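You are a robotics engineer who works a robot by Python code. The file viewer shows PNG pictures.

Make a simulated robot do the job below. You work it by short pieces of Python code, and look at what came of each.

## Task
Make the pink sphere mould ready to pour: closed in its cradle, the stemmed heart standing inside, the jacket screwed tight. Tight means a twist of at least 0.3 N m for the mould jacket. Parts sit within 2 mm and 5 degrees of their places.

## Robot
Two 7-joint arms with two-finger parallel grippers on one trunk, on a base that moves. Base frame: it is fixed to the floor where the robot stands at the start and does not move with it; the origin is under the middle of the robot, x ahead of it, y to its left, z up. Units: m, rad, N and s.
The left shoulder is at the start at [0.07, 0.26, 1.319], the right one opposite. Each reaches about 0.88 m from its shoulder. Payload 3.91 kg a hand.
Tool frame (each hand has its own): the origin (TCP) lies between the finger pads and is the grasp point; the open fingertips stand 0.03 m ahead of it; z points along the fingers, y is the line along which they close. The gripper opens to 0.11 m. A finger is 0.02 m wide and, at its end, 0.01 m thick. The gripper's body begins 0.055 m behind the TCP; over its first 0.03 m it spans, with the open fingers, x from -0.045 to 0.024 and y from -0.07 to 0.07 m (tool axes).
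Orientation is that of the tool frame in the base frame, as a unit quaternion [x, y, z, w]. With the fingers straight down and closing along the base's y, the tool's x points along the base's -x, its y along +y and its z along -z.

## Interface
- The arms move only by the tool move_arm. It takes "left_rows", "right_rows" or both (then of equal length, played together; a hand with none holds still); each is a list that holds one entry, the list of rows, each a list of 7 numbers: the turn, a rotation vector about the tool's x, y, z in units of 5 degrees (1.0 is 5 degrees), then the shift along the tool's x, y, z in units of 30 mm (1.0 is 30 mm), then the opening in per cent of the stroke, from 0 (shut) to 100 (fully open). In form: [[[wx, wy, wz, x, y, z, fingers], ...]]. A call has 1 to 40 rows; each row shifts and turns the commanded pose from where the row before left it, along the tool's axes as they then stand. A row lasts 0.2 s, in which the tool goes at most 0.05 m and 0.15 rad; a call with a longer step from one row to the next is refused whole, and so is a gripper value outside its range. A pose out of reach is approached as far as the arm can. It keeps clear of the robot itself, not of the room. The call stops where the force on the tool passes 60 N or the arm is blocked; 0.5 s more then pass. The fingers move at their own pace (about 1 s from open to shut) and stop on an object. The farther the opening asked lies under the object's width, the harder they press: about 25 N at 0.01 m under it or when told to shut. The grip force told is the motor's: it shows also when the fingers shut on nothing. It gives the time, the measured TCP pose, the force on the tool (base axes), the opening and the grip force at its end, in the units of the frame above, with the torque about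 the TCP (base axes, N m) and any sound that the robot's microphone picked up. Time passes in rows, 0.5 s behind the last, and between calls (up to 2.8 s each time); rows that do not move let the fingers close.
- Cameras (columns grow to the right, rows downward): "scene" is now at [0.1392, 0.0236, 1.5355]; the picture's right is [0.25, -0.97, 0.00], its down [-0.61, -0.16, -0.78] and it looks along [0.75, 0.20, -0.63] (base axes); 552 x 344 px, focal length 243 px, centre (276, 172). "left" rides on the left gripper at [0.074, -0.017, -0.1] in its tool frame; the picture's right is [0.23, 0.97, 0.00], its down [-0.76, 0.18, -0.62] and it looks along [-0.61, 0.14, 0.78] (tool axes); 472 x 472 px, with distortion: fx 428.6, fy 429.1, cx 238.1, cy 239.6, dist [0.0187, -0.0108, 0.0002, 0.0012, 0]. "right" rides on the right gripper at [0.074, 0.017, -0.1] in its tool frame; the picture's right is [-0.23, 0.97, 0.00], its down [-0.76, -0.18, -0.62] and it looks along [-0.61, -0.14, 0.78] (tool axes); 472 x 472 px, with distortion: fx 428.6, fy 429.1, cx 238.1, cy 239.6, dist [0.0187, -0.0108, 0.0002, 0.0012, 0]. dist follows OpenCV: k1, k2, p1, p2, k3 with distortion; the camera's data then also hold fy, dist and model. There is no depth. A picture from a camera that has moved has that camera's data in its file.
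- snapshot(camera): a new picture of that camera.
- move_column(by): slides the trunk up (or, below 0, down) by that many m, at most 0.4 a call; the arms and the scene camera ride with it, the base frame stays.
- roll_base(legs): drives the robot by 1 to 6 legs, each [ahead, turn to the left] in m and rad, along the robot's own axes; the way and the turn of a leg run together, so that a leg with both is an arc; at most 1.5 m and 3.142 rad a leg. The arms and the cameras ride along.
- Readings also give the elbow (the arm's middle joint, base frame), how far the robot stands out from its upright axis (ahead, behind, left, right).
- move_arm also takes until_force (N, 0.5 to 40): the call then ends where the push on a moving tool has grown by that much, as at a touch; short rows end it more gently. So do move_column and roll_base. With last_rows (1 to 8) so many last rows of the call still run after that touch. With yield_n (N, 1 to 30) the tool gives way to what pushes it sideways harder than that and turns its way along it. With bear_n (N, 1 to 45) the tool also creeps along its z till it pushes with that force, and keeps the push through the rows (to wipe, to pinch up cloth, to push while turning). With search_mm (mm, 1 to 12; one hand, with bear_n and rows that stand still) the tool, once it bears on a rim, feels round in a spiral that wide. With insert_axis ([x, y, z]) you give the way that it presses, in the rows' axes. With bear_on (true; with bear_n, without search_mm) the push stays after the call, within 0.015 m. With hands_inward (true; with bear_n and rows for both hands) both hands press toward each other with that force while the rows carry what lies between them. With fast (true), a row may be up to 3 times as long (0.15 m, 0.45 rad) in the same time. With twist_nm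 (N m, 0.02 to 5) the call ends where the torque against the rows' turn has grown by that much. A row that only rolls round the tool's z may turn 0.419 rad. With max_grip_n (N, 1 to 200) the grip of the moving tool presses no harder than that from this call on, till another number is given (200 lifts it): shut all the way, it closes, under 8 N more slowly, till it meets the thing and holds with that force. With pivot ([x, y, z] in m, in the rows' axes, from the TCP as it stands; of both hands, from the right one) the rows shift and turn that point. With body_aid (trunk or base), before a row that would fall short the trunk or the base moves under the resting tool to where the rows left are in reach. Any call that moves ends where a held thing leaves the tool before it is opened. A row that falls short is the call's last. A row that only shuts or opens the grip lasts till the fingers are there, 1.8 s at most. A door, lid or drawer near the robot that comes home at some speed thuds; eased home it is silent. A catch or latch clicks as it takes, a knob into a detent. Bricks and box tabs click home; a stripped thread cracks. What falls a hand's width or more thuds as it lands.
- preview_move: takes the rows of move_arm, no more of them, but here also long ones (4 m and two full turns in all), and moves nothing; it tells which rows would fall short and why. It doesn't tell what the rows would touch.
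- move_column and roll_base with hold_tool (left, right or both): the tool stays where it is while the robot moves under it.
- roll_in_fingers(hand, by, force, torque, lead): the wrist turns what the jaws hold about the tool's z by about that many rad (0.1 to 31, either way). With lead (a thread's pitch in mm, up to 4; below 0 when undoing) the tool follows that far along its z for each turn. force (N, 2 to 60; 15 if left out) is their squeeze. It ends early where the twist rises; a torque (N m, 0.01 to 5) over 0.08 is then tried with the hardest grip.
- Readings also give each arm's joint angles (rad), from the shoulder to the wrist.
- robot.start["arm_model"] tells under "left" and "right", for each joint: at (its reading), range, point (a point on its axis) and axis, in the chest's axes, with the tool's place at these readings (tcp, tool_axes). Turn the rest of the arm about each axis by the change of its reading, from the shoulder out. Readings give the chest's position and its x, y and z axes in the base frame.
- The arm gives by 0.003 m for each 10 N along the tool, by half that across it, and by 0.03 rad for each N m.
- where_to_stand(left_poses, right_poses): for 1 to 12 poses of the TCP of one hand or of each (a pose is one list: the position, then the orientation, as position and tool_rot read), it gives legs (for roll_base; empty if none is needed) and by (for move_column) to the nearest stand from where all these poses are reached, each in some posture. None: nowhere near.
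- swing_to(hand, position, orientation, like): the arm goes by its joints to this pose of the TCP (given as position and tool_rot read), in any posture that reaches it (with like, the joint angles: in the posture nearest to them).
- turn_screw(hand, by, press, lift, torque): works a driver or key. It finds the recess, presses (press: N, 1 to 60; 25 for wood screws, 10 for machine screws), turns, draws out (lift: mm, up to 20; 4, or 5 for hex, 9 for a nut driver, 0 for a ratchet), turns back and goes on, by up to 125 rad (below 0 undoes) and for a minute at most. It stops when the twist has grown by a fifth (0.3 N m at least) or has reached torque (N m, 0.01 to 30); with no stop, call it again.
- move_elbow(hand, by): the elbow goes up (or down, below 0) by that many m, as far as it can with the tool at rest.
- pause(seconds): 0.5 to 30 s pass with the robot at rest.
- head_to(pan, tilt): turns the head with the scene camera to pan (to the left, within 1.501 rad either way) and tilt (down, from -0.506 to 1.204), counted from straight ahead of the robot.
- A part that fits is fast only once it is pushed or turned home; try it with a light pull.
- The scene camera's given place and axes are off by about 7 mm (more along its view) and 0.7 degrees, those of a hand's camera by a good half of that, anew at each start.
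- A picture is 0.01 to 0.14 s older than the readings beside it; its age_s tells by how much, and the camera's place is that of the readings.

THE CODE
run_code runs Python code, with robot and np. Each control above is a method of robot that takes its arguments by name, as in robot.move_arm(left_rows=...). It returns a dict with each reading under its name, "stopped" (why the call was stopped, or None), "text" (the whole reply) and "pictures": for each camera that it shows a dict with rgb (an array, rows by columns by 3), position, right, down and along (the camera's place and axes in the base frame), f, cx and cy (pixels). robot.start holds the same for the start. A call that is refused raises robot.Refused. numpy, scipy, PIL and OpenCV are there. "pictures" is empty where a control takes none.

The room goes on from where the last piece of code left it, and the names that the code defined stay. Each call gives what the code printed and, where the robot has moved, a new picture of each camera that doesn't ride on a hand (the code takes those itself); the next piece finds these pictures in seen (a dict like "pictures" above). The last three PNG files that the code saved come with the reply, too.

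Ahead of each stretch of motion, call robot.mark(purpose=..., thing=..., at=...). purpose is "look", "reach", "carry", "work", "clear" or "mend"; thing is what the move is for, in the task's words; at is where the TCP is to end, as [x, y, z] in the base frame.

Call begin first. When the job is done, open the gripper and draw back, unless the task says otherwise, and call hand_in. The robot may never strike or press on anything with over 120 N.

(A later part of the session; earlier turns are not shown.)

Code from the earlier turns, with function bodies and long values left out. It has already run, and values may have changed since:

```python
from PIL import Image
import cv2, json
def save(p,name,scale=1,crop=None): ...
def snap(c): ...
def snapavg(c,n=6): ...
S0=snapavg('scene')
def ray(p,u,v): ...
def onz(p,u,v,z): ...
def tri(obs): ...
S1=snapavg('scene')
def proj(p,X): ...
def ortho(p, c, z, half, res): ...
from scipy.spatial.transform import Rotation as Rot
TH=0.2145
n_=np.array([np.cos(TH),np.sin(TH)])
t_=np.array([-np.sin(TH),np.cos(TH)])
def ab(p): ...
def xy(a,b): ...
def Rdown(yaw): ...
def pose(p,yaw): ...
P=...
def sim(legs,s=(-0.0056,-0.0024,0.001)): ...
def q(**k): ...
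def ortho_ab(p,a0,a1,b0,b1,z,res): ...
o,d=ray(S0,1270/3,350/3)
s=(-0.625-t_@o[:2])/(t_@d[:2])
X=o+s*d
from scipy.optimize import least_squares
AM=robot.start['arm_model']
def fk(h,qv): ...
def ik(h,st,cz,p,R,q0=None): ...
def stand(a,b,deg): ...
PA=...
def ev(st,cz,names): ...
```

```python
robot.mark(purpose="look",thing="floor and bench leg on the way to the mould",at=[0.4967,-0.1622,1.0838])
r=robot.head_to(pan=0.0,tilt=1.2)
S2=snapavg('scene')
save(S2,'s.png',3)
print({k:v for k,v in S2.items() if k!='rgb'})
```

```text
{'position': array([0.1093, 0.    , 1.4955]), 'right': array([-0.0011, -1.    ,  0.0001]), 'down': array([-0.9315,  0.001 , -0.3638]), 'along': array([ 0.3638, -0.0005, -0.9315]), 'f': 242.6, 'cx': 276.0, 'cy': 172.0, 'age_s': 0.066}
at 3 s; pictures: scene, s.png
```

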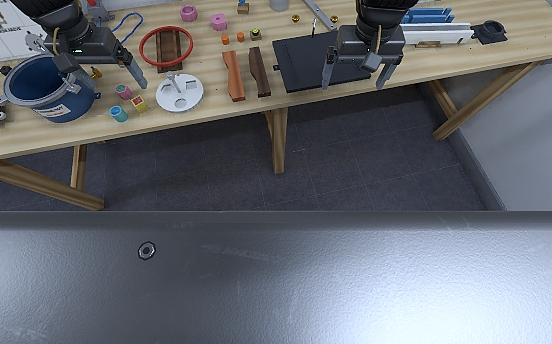

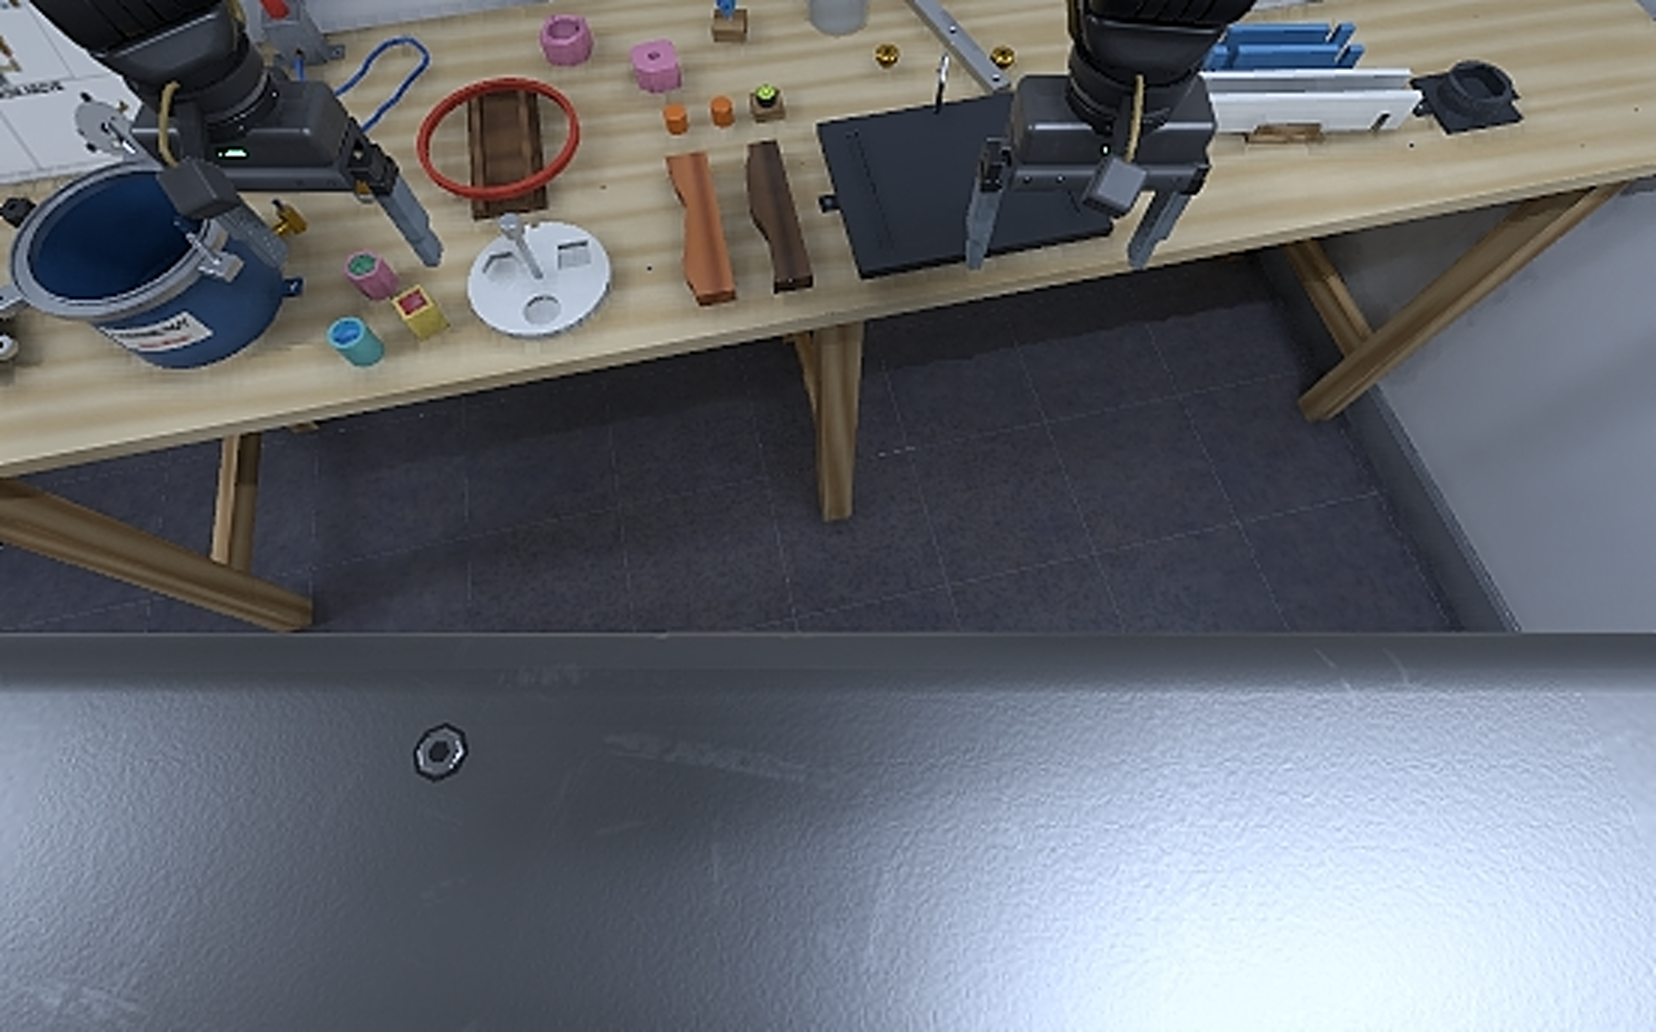

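```python
for nm,u,v in [('midleg',823,521),('midleg',851,518),('rightleg',1312,423),('wall',1465,630),('wall',1345,432)]:
    print(nm,ab(onz(S2,u/3-.33,v/3-.33,0)))
save(S2,'a.png',20,(462,10,517,52))
save(S2,'b.png',16,(172,0,262,45))
Image.fromarray(np.hstack([ortho_ab(p,0.68,0.88,-1.14,-0.94,0.805,0.0004) for p in (S1,S2)])).save('o.png')
```

```text
midleg [ 0.6709 -0.1335]
midleg [ 0.6646 -0.1953]
rightleg [ 0.6663 -1.2947]
wall [ 0.1478 -1.3867]
wall [ 0.6282 -1.3587]
at 3 s; pictures: a.png, b.png, o.png
```

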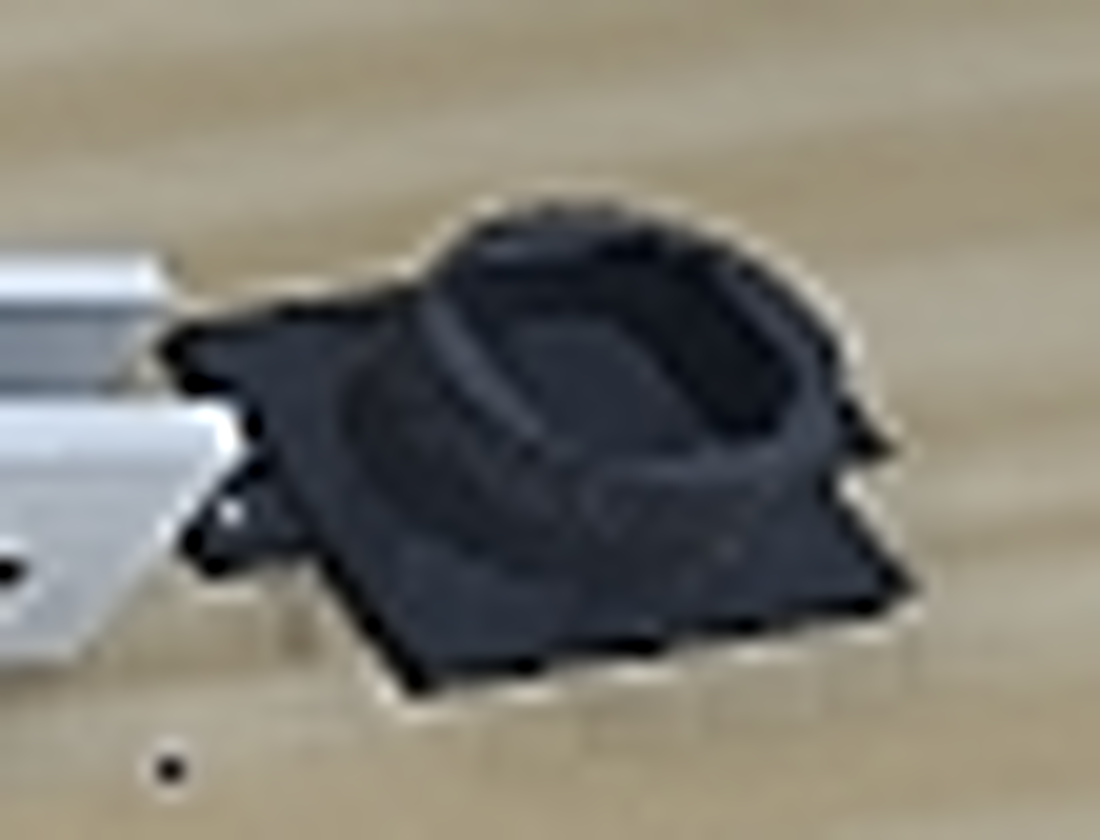

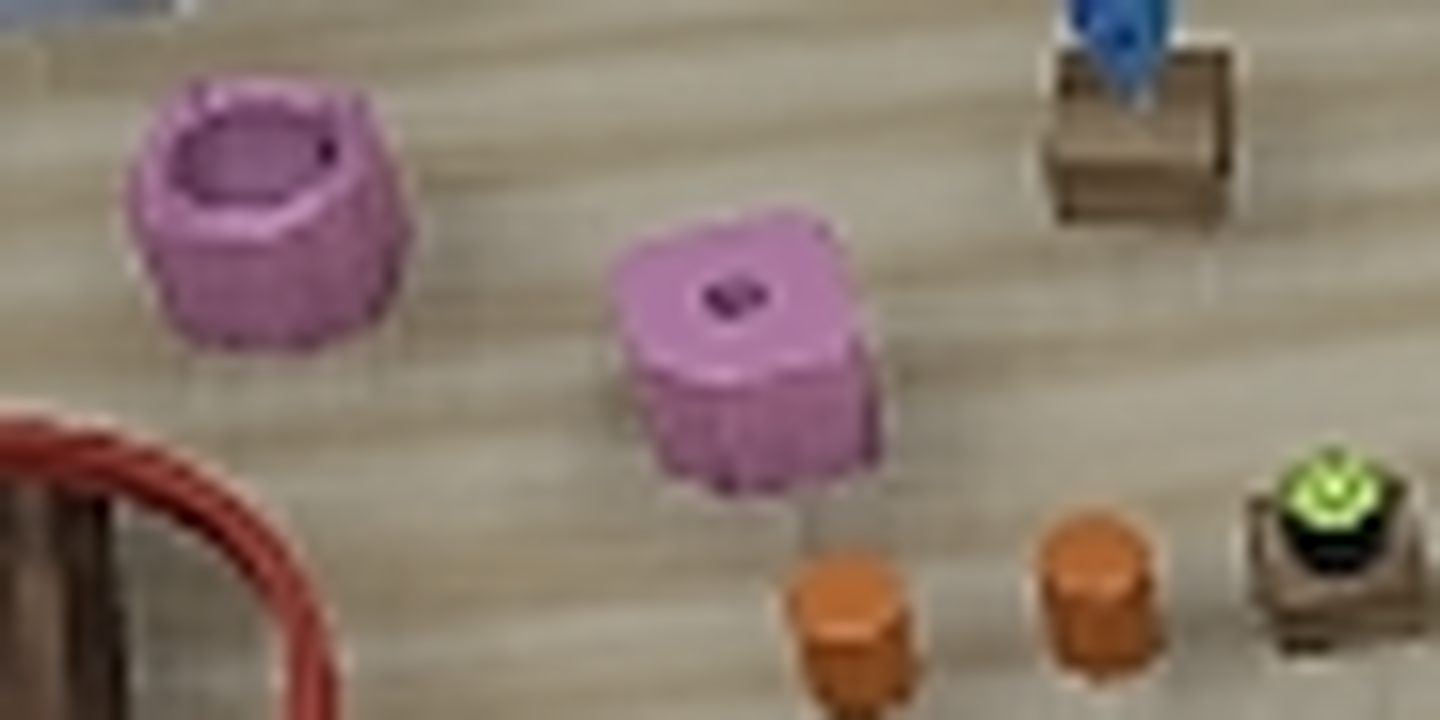

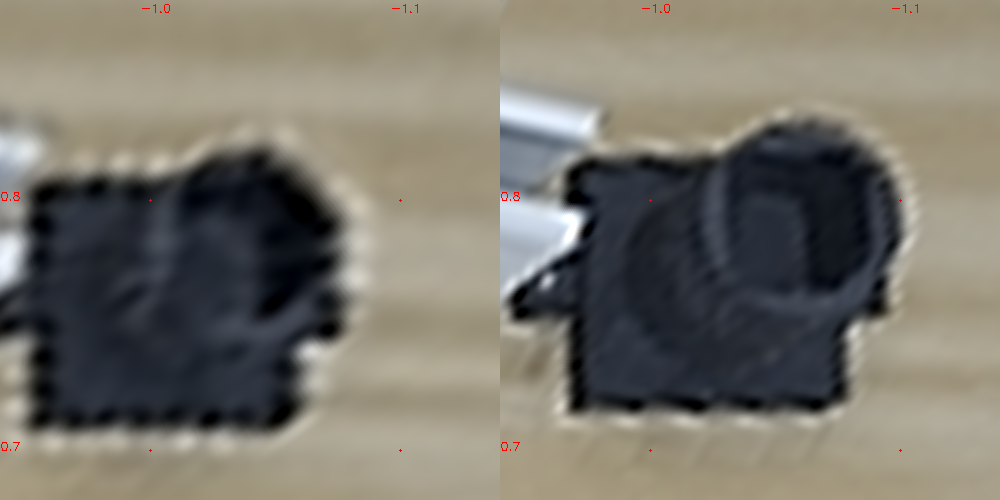

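```python
ST={}
def upd(r,verbose=True):
    global ST
    ST=r
    if verbose:
        print('t',r['clock'],'stopped',r['stopped'])
        for h in ('left','right'):
            R=Rot.from_quat(r[h+'_tool_rot']).as_matrix()
            print(h,np.array(r[h+'_position']),'ab',ab(r[h+'_position']),'yaw(tbl) %.1f'%np.degrees(np.arctan2(-R[1,0],-R[0,0])-TH),'z',R[:,2].round(3),'F',r[h+'_ft_force'],'M',r[h+'_moment'],'gap',r[h+'_finger_gap'],r[h+'_finger_force'],'\n   q',r[h+'_joint angles'])
        s=r['robot x, y, heading'];print('base',s,ab(s),round(np.degrees(s[2]-TH),1),'chest',r['chest position'],r['stands out'])
        known=set(robot.start.keys())
        for k in r:
            if k not in known: print('  *',k,r[k])
    return r
LOW=np.r_[xy(1.123,0.117),0.82]
robot.mark(purpose="reach",thing="lower half of the pink sphere mould",at=list(map(float,LOW)))
upd(robot.head_to(pan=1.35,tilt=0.8),False)
upd(robot.roll_base(legs=[[0.345,0],[0,-1.27]]))
S3=snapavg('scene');save(S3,'s.png',3)
L3=snap('left');save(L3,'l.png',2)
```

```text
t 10.9 stopped None
left [ 0.8363 -0.3855  1.0695] ab [ 0.7351 -0.5547] yaw(tbl) -86.0 z [-0.003 -0.    -1.   ] F [0.3, 0.9, 0.3] M [0.05, 0.03, -0.02] gap 0.11 0.0 
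   q [1.751, 0.866, -1.796, 1.772, -1.461, 0.098, 2.47]
right [ 0.3169 -0.5212  1.085 ] ab [ 0.1987 -0.5767] yaw(tbl) -85.9 z [-0.     0.003 -1.   ] F [-0.7, 0.4, -0.2] M [-0.01, -0.04, 0.02] gap 0.11 0.1 
   q [1.733, 0.419, -1.707, 1.864, -1.461, 0.126, 3.011]
base [0.3337, -0.0001, -1.287] [ 0.326  -0.0711] -86.0 chest [0.3348, -0.0007, 1.3176] [0.565, 0.284, 0.605, 0.449]
at 11 s; pictures: scene, s.png, l.png
```

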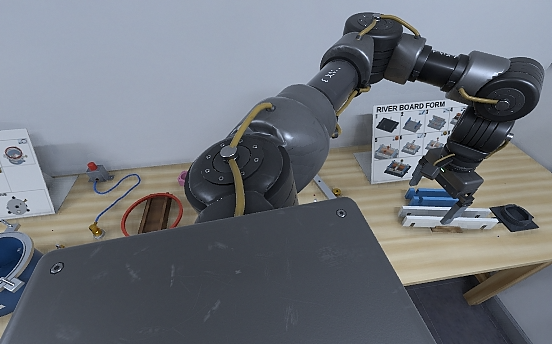

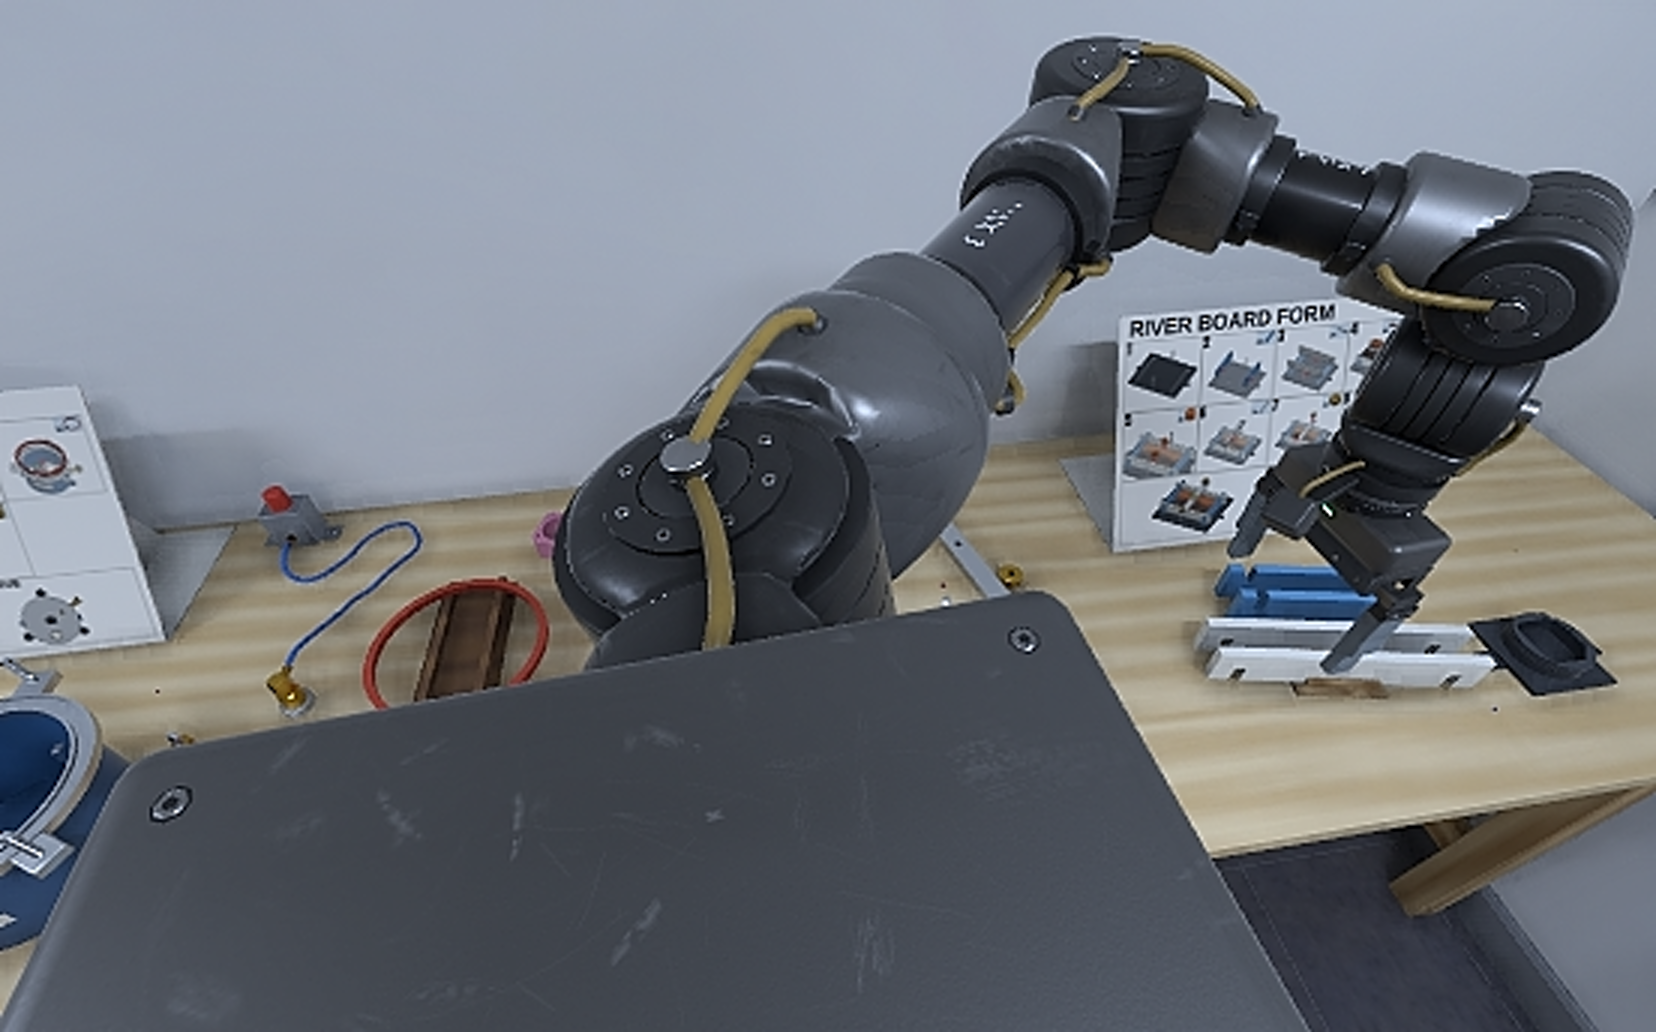

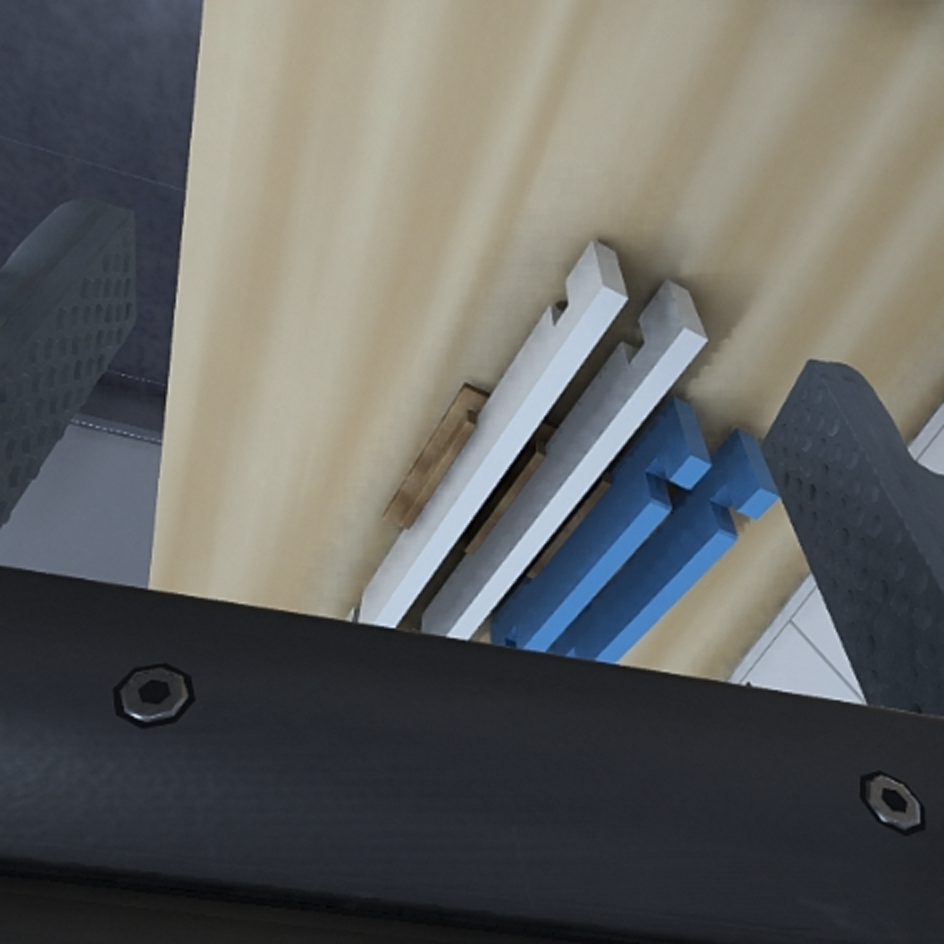

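```python
from scipy.spatial.transform import Slerp
from scipy.interpolate import PchipInterpolator
def cur(h): return np.array(ST[h+'_position'],float),Rot.from_quat(ST[h+'_tool_rot'])
def Rt(deg,tilt=0): return Rdown(TH+np.radians(deg))*Rot.from_euler('y',-np.radians(tilt))
def P3(a,b,z): return np.r_[xy(a,b),z]
def path(h,wps,v=0.035,w=0.11,n=None,start=None,ease=True):
    p0,R0=cur(h) if start is None else start
    ps=np.array([p0]+[np.array(x[0],float) for x in wps]);Rs=Rot.concatenate([R0]+[x[1] for x in wps])
    seg=np.maximum(np.linalg.norm(np.diff(ps,axis=0),axis=1)/v,(Rs[:-1].inv()*Rs[1:]).magnitude()/w)+1e-6
    T=np.r_[0,np.cumsum(seg)]
    if n is None: n=int(np.ceil(T[-1]))+(1 if ease and T[-1]>1 else 0)
    wt=np.ones(n)
    if ease and n>=3: wt[0]=wt[-1]=0.5
    s=np.minimum(np.r_[0,np.cumsum(wt)]/wt.sum()*T[-1],T[-1])
    return PchipInterpolator(T,ps)(s),Slerp(T,Rs)(s)
def torows(Pp,Rr,g):
    n=len(Pp)-1;g=np.full(n,g,float) if np.isscalar(g) else np.linspace(g[0],g[1],n+1)[1:]
    rows=[]
    for i in range(n):
        wv=(Rr[i].inv()*Rr[i+1]).as_rotvec()/np.radians(5);d=Rr[i].inv().apply(Pp[i+1]-Pp[i])/0.03
        rows.append([*map(float,wv),*map(float,d),float(g[i])])
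    return rows
GR={'left':100,'right':100}
def go(wps,g=None,h='left',v=0.035,w=0.11,n=None,still=0,verbose=True,**k):
    if g is None: g=GR[h]
    rows=torows(*path(h,wps,v,w,n),g);GR[h]=rows[-1][6]
    rows+=[[0,0,0,0,0,0,GR[h]]]*still
    r=robot.move_arm(**{h+'_rows':[rows]},**k);upd(r,False)
    if verbose: rep(h,wps[-1])
    return r
def rep(h='left',tg=None):
    r=ST;p,R=cur(h);M=R.as_matrix()
    print('t',r['clock'],'stopped',r['stopped'],'|',h,p,'ab',ab(p),'yaw %.1f'%np.degrees(np.arctan2(-M[1,0],-M[0,0])-TH),'z',M[:,2].round(3),'\n  F',r[h+'_ft_force'],'M',r[h+'_moment'],'gap',r[h+'_finger_gap'],r[h+'_finger_force'],'q',r[h+'_joint angles'],'chest',r['chest position'])
    if tg is not None: print('  err mm',((p-tg[0])*1000).round(1),'deg',np.degrees((R*tg[1].inv()).as_rotvec()).round(2))
    for k in r:
        if k not in robot.start: print('  *',k,r[k])
    ks=[k for k in r.keys()]
    for ln in r['text'].split('\n'):
        if not any(ln.startswith(k+':') for k in ks): print('  >',ln)
S2st=stand(0.52,-0.60,-53);now=np.array(ST['robot x, y, heading'])
def transfer(p,R,sa,sb,dz=0):
    Rz=Rot.from_euler('z',sb[2]-sa[2]);return Rz.apply(p-np.r_[sa[:2],0])+np.r_[sb[:2],dz],Rz*R
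pr,Rr_=P3(0.565,-1.11,0.96),Rt(31,30)
qv,e,pts=ik('right',S2st,1.168,pr,Rr_);print(qv,e,[(ab(x).round(2),x[2].round(2)) for x in pts[3:]])
prn,Rrn=transfer(pr,Rr_,S2st,now,0.15)
lw=[(P3(0.90,-0.38,1.07),Rt(-48)),(P3(0.98,-0.13,1.06),Rt(-8))]
lr=torows(*path('left',lw,n=17),100);rr=torows(*path('right',[(prn,Rrn)],n=17),100)
print(robot.preview_move(left_rows=[lr],right_rows=[rr])['text'])
```

```text
[ 1.6845  1.1083 -1.6276  2.1846 -1.0812  0.2513  1.2602] 1.0704497518399923e-05 [(array([ 0.21, -1.16]), np.float64(1.19)), (array([ 0.45, -1.16]), np.float64(1.19)), (array([ 0.48, -1.16]), np.float64(1.12)), (array([ 0.51, -1.14]), np.float64(1.08))]
left hand would fall short: row 9, 10, 11, 12, 13, 14, 15, 16, 17 (row 9: joint 3, 5 at its end (1 is at the shoulder); short by 0.031 m and 0.087 rad; another posture of the arm reaches the last pose; with body_aid the robot looks for a place from which the rows are in reach)
at 11 s; pictures: scene
```

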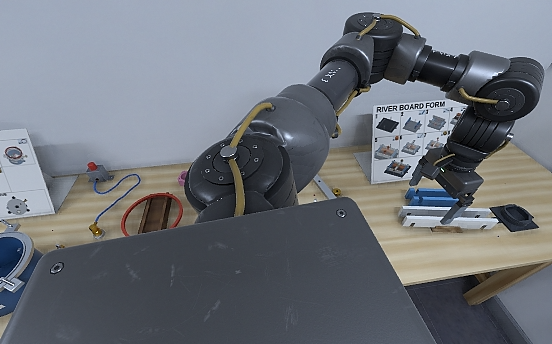

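```python
for z1,z2,tl in [(1.02,1.01,0),(1.03,1.02,8)]:
    lw=[(P3(0.93,-0.42,z1),Rt(-50,tl)),(P3(1.0,-0.26,z2),Rt(-25,tl)),(P3(1.02,-0.12,z2),Rt(-8))]
    lr=torows(*path('left',lw,n=18),100);rr=torows(*path('right',[(prn,Rrn)],n=18),100)
    print(robot.preview_move(left_rows=[lr],right_rows=[rr])['text'])
    qv=np.array(ST['left_joint angles'])
    Pp,Rr=path('left',lw,n=18)
    for i in range(1,19):
        qv,e,pts=ik('left',now,1.3176,Pp[i],Rr[i],qv)
        if i%3==0: print(i,qv.round(2),round(e,4))
```

```text
every row is in reach
3 [ 1.74  1.06 -1.85  1.75 -1.43  0.06  2.47] 0.0
6 [ 1.72  1.27 -1.87  1.73 -1.41  0.02  2.5 ] 0.0
9 [ 1.74  1.48 -1.88  1.77 -1.42 -0.02  2.58] 0.0
12 [ 1.66  1.73 -1.79  1.81 -1.45 -0.04  2.62] 0.0
15 [ 1.61  1.97 -1.74  1.84 -1.45 -0.05  2.64] 0.0
18 [ 1.6   2.16 -1.73  1.84 -1.44 -0.05  2.61] 0.0
every row is in reach
3 [ 1.75  1.08 -1.84  1.8  -1.43  0.02  2.5 ] 0.0
6 [ 1.74  1.32 -1.85  1.84 -1.4  -0.08  2.56] 0.0
9 [ 1.75  1.55 -1.85  1.91 -1.41 -0.15  2.65] 0.0
12 [ 1.73  1.79 -1.8   1.94 -1.45 -0.19  2.69] 0.0
15 [ 1.61  2.   -1.71  1.93 -1.45 -0.12  2.68] 0.0
18 [ 1.55  2.16 -1.68  1.85 -1.45 -0.03  2.62] 0.0
at 11 s; pictures: scene
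```

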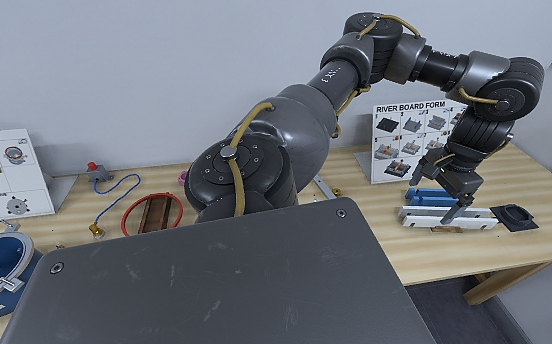

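```python
lw=[(P3(0.93,-0.42,1.02),Rt(-50)),(P3(1.0,-0.26,1.01),Rt(-25)),(P3(1.02,-0.12,1.01),Rt(-8))]
lr=torows(*path('left',lw,n=18),100);rr=torows(*path('right',[(prn,Rrn)],n=18),100)
robot.mark(purpose="reach",thing="lower half of the pink sphere mould",at=list(map(float,LOW)))
upd(robot.move_arm(left_rows=[lr],right_rows=[rr]))
rep('left',lw[-1])
L4=snapavg('left',4);save(L4,'l.png',2.5)
```

```text
t 15.0 stopped None
left [1.021  0.0993 1.01  ] ab [ 1.0187 -0.1203] yaw(tbl) -8.0 z [-0.002 -0.002 -1.   ] F [0.4, 0.1, 0.0] M [-0.01, 0.01, -0.01] gap 0.11 0.0 
   q [1.271, 2.138, -1.688, 1.878, -1.168, 0.045, 2.672]
right [ 0.195  -0.4926  1.1083] ab [ 0.0857 -0.5228] yaw(tbl) -2.0 z [ 0.494  0.087 -0.865] F [-0.7, -0.2, 0.6] M [-0.01, 0.04, -0.03] gap 0.11 0.1 
   q [1.833, 1.101, -1.845, 2.19, -0.969, 0.251, 1.265]
base [0.3337, -0.0001, -1.289] [ 0.326  -0.0711] -86.1 chest [0.3345, -0.0011, 1.3176] [0.505, 0.284, 0.736, 0.657]
  * left joints allow a turn about the tool's z of [5.76, -0.349]
  * right joints allow a turn about the tool's z of [1.745, -4.189]
t 15.0 stopped None | left [1.021  0.0993 1.01  ] ab [ 1.0187 -0.1203] yaw -8.0 z [-0.002 -0.002 -1.   ] 
  F [0.4, 0.1, 0.0] M [-0.01, 0.01, -0.01] gap 0.11 0.0 q [1.271, 2.138, -1.688, 1.878, -1.168, 0.045, 2.672] chest [0.3345, -0.0011, 1.3176]
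  err mm [-1.2 -0.6  0. ] deg [-0.12  0.11 -0.05]
  * left joints allow a turn about the tool's z of [5.76, -0.349]
  * right joints allow a turn about the tool's z of [1.745, -4.189]
at 15 s; pictures: scene, l.png
```

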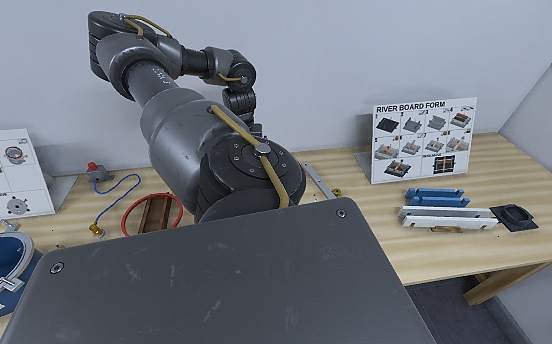

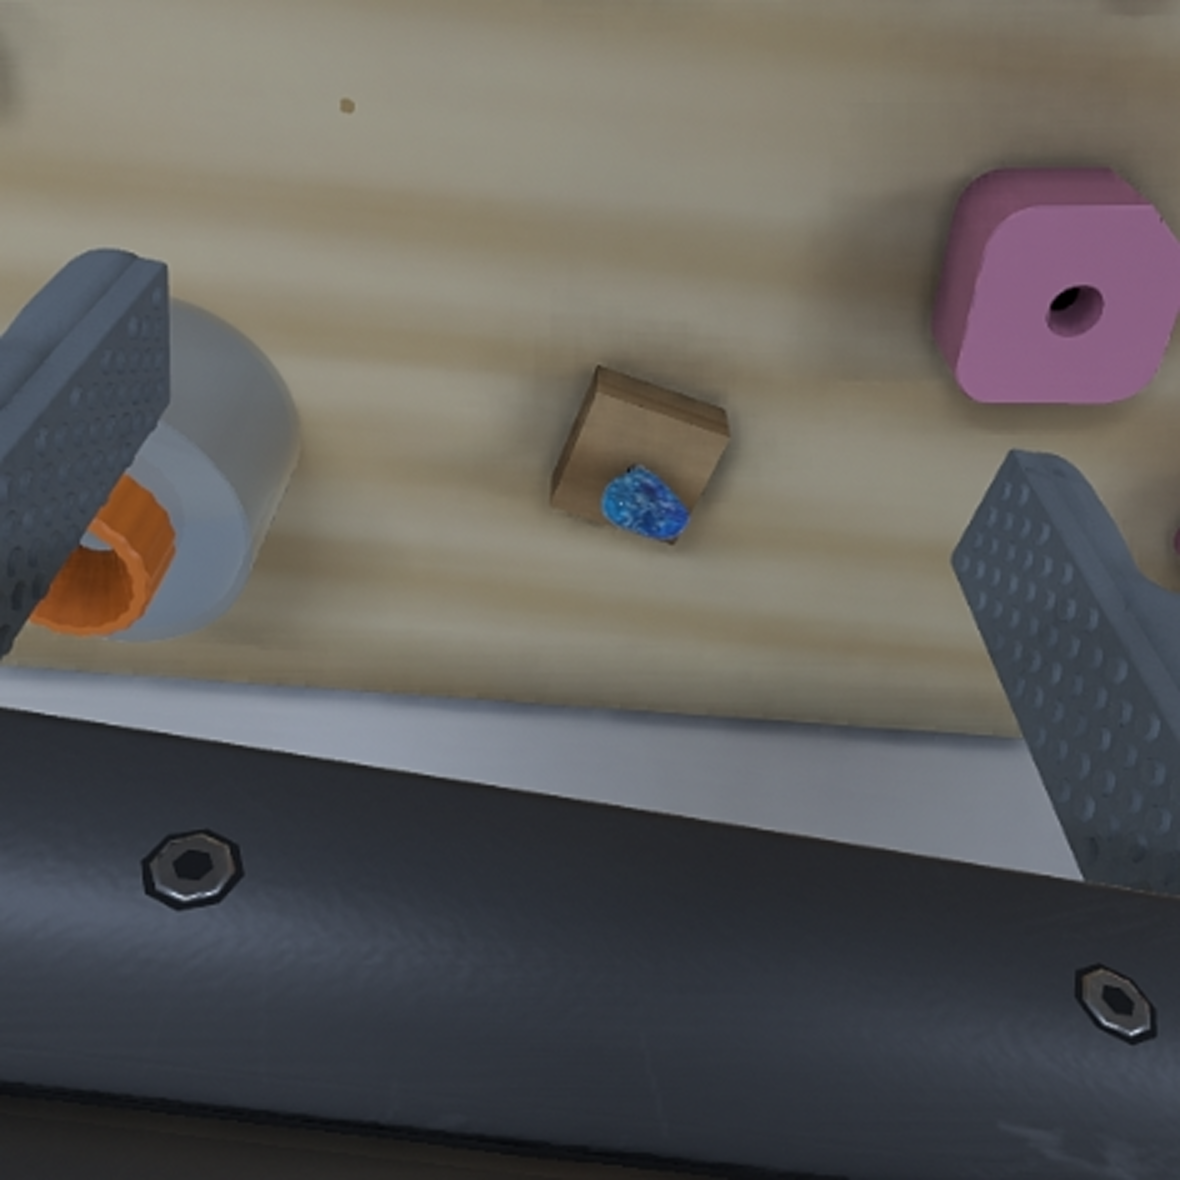

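```python
go([(P3(1.055,0.05,0.975),Rt(25))])
L5=snapavg('left',4);save(L5,'l.png',2.5)
```

```text
t 17.0 stopped None | left [1.0196 0.2754 0.9775] ab [1.0549 0.0521] yaw 25.1 z [ 0.001  0.004 -1.   ] 
  F [0.9, 0.6, -0.5] M [-0.02, 0.01, 0.02] gap 0.11 0.0 q [1.382, 2.346, -1.957, 1.545, -1.056, 0.14, 2.721] chest [0.3354, -0.0001, 1.3185]
  err mm [-0.6  2.   2.5] deg [ 0.25 -0.04  0.05]
  * left joints allow a turn about the tool's z of [6.283, -0.349]
at 17 s; pictures: scene, l.png
```

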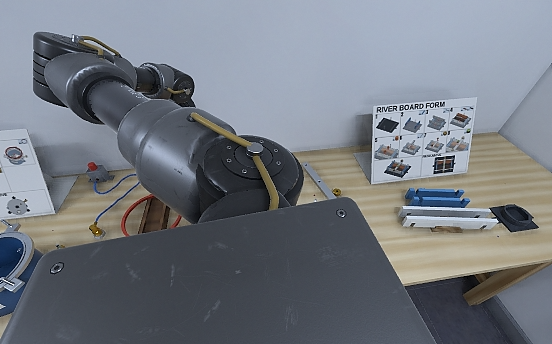

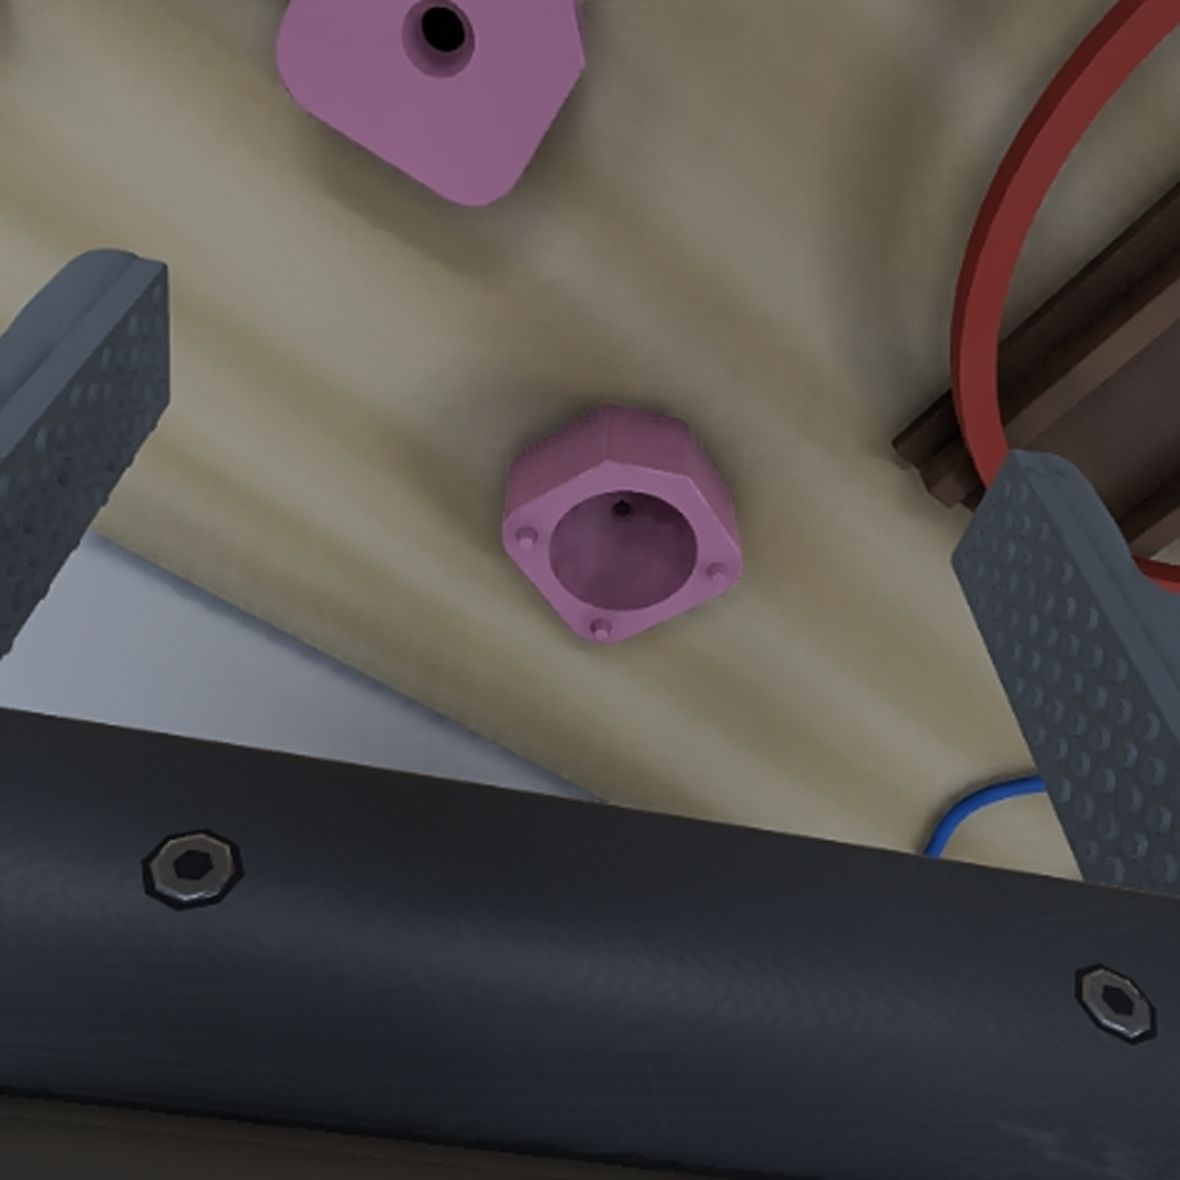

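```python
def px(u,v,s=2.5,o=(0,0)): return ((u+.5)/s-.5+o[0],(v+.5)/s-.5+o[1])
X,e=tri([(L4,*px(1075,310)),(L5,*px(438,37))]);print(X,ab(X),e)
def oc(p,a,b,z,half=0.05,res=0.0002,gain=1,grid=0.01,gamma=1):
    N=int(round(2*half/res));As=a+half-np.arange(N)*res;Bs=b+half-np.arange(N)*res
    A,B=np.meshgrid(As,Bs,indexing='ij')
    Xx=np.stack([A*n_[0]+B*t_[0],A*n_[1]+B*t_[1],np.full_like(A,z)],-1)
    uv=proj(p,Xx).astype(np.float32)
    im=cv2.remap(p['rgb'],uv[...,0],uv[...,1],cv2.INTER_CUBIC)
    im=np.clip(255*(im/255.)**gamma*gain,0,255).astype(np.uint8)
    if grid:
        k=int(half/grid+1e-6)
        for i in range(-k,k+1):
            for j in range(-k,k+1):
                cv2.circle(im,(int(round(N/2+j*grid/res)),int(round(N/2+i*grid/res))),1 if i or j else 2,(0,255,0),-1)
    return im
Y=onz(L5,*px(623,550),X[2]);print(ab(Y))
ua,ub=ab(X);la,lb=ab(Y)
Image.fromarray(np.hstack([oc(L4,ua,ub,X[2],gain=1.4),oc(L5,ua,ub,X[2],gain=1.4),oc(L5,la,lb,X[2],gain=1.4)])).save('o.png')
S4=snapavg('scene',10)
Image.fromarray(np.hstack([oc(p,0.78,-1.045,0.815,0.075,0.0003,gain=3,grid=0) for p in (S1,S2,S4)])).save('c.png')
```

```text
[1.0239 0.2317 0.8405] [1.0498 0.0084] [np.float64(0.0010238872278605605), np.float64(0.001023887227860888)]
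[1.1255 0.1159]
at 17 s; pictures: o.png, c.png
```

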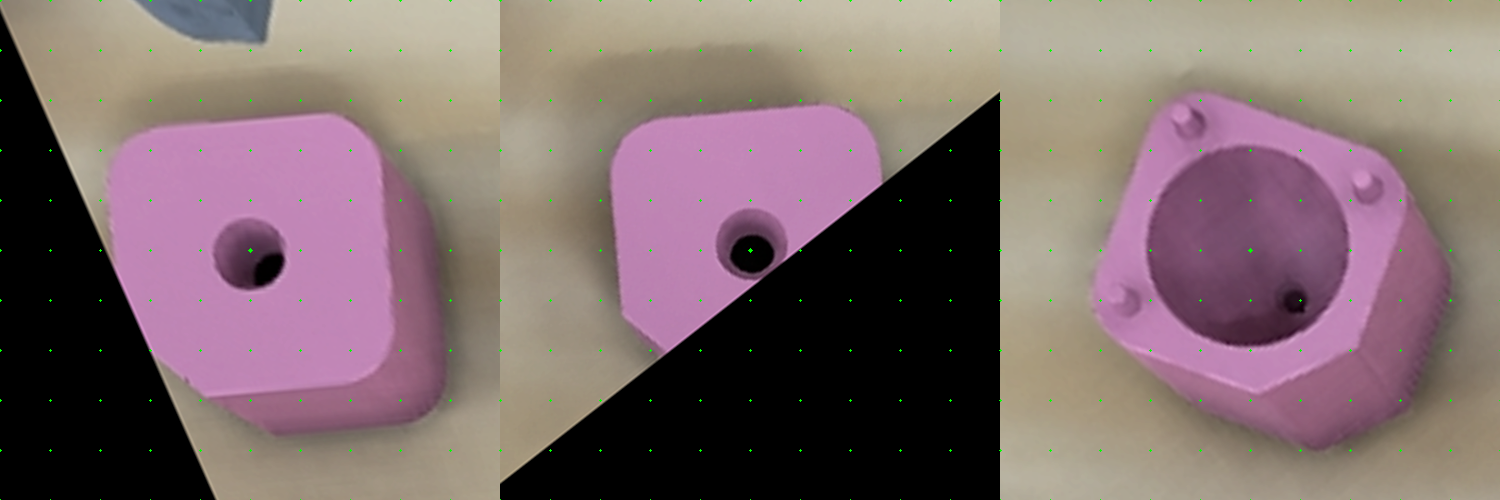

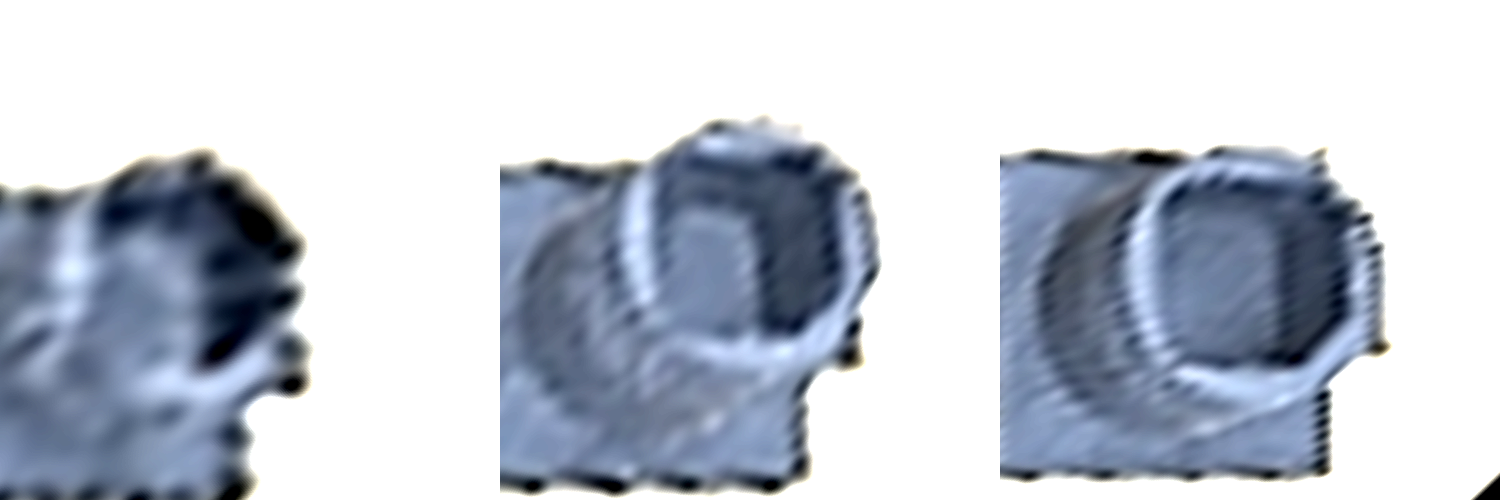

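```python
robot.mark(purpose="reach",thing="lower half of the pink sphere mould",at=list(map(float,P3(la,lb,0.86))))
w_=[(P3(la,lb,0.968),Rt(-112.5))]
rows=torows(*path('left',w_,w=0.14),(100,75))
print(robot.preview_move(left_rows=[rows])['text'])
go(w_,g=(100,75),w=0.14)
L6=snapavg('left',4);save(L6,'l.png',2.5);ST6=ST
```

```text
every row is in reach
t 21.3 stopped None | left [1.0769 0.3503 0.9677] ab [1.1268 0.113 ] yaw -112.8 z [ 0.  0. -1.] 
  F [-0.2, 0.0, -0.8] M [0.01, -0.02, -0.01] gap 0.0822 0.0 q [1.054, 2.072, -2.405, 1.164, -0.33, 0.628, 0.529] chest [0.3356, -0.0001, 1.3185]
  err mm [ 1.9 -2.5 -0.3] deg [ 0.    0.   -0.25]
  * left joints allow a turn about the tool's z of [3.84, -3.316]
at 21 s; pictures: scene, l.png
```

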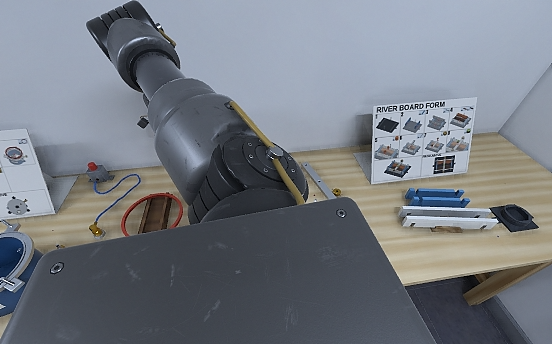

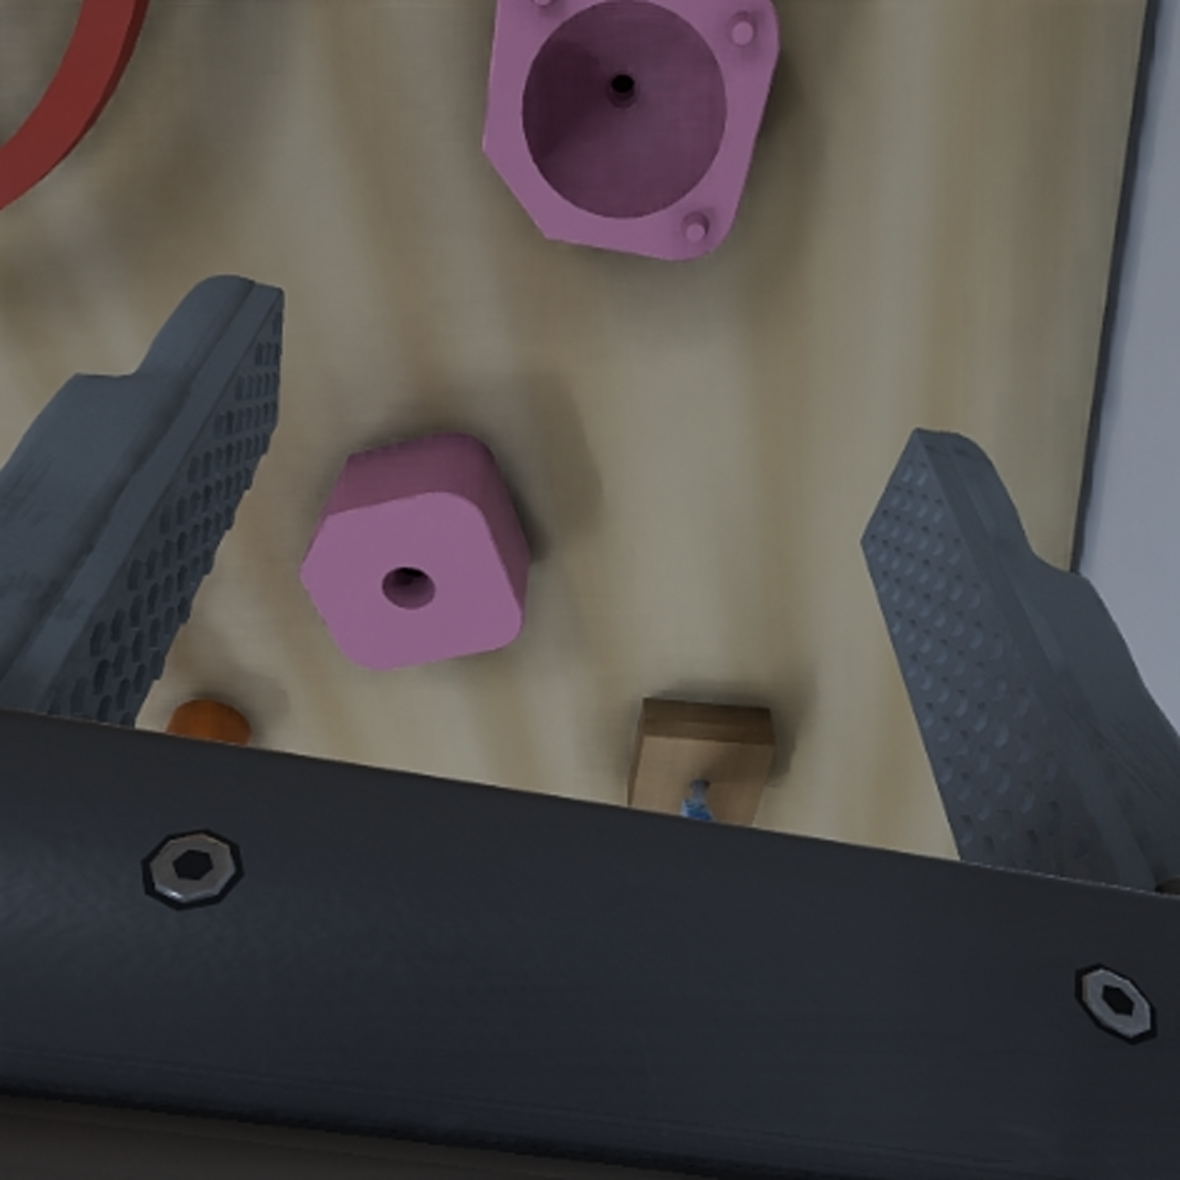

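```python
for nm,obs in {'upper':[(L4,*px(1075,310)),(L5,*px(438,37)),(L6,*px(408,587))],
 'c1':[(L5,*px(607,461)),(L6,*px(545,238))],'c2':[(L5,*px(690,475)),(L6,*px(483,147))],
 'hole':[(L5,*px(622,508)),(L6,*px(622,90))]}.items():
    X,e=tri(obs);print(nm,ab(X),X[2],np.array(e))
Image.fromarray(np.hstack([oc(L5,la,lb,0.835,gain=1.4),oc(L6,la,lb,0.835,gain=1.4)])).save('o.png')
```

```text
upper [1.0544 0.0113] 0.8283203509055636 [0.0033 0.0031 0.0021]
c1 [1.114  0.1015] 0.8238439427058261 [0.0001 0.0001]
c2 [1.1042 0.123 ] 0.8223050325772232 [0.0001 0.0001]
hole [1.1354 0.1244] 0.8008094670298604 [0.0003 0.0003]
at 21 s; pictures: o.png
```

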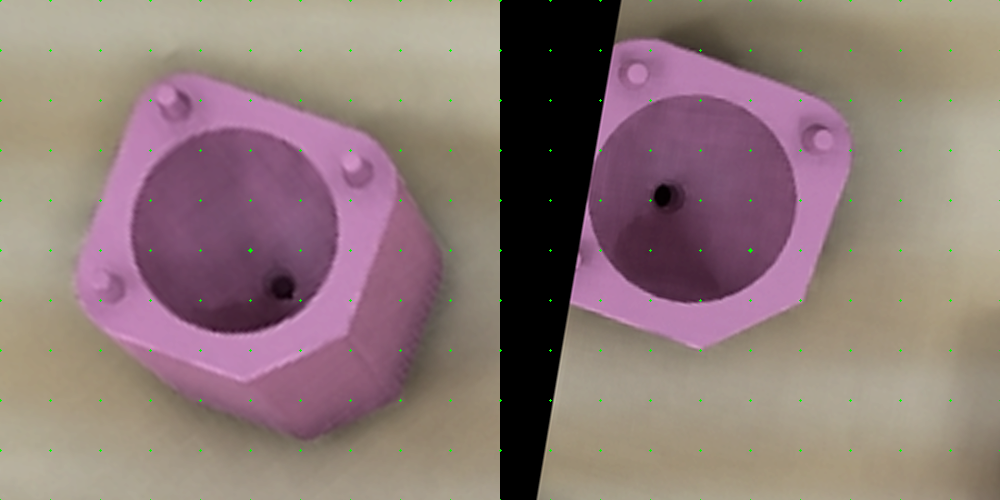

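```python
upd(robot.move_column(by=-0.065),False);rep()
L7=snapavg('left',4);save(L7,'l.png',2.5);ST7=ST
print({k:v for k,v in L7.items() if k!='rgb'})
p,R=cur('left');print(R.inv().apply(L7['position']-p),R.inv().apply([L7['right'],L7['down'],L7['along']]))
```

```text
t 22.7 stopped None | left [1.0777 0.3506 0.903 ] ab [1.1276 0.1132] yaw -112.6 z [ 0.  0. -1.] 
  F [-0.1, -1.0, 0.4] M [0.0, -0.03, -0.04] gap 0.0822 0.1 q [1.07, 2.075, -2.403, 1.159, -0.347, 0.625, 0.518] chest [0.3337, 0.0007, 1.2561]
{'position': array([1.0735, 0.425 , 1.0036]), 'right': array([0.9987, 0.0511, 0.0028]), 'down': array([ 0.0381, -0.7805,  0.6241]), 'along': array([ 0.0341, -0.6232, -0.7814]), 'f': 428.6, 'cx': 238.1, 'cy': 239.6, 'fy': 429.1, 'dist': array([ 0.0187, -0.0108,  0.0002,  0.0012,  0.    ]), 'model': 'radial', 'age_s': 0.087}
[ 0.0724 -0.0174 -0.1006] [[ 0.2289  0.9735 -0.0028]
 [-0.7611  0.1771 -0.6241]
 [-0.6071  0.145   0.7814]]
at 23 s; pictures: scene, l.png
```

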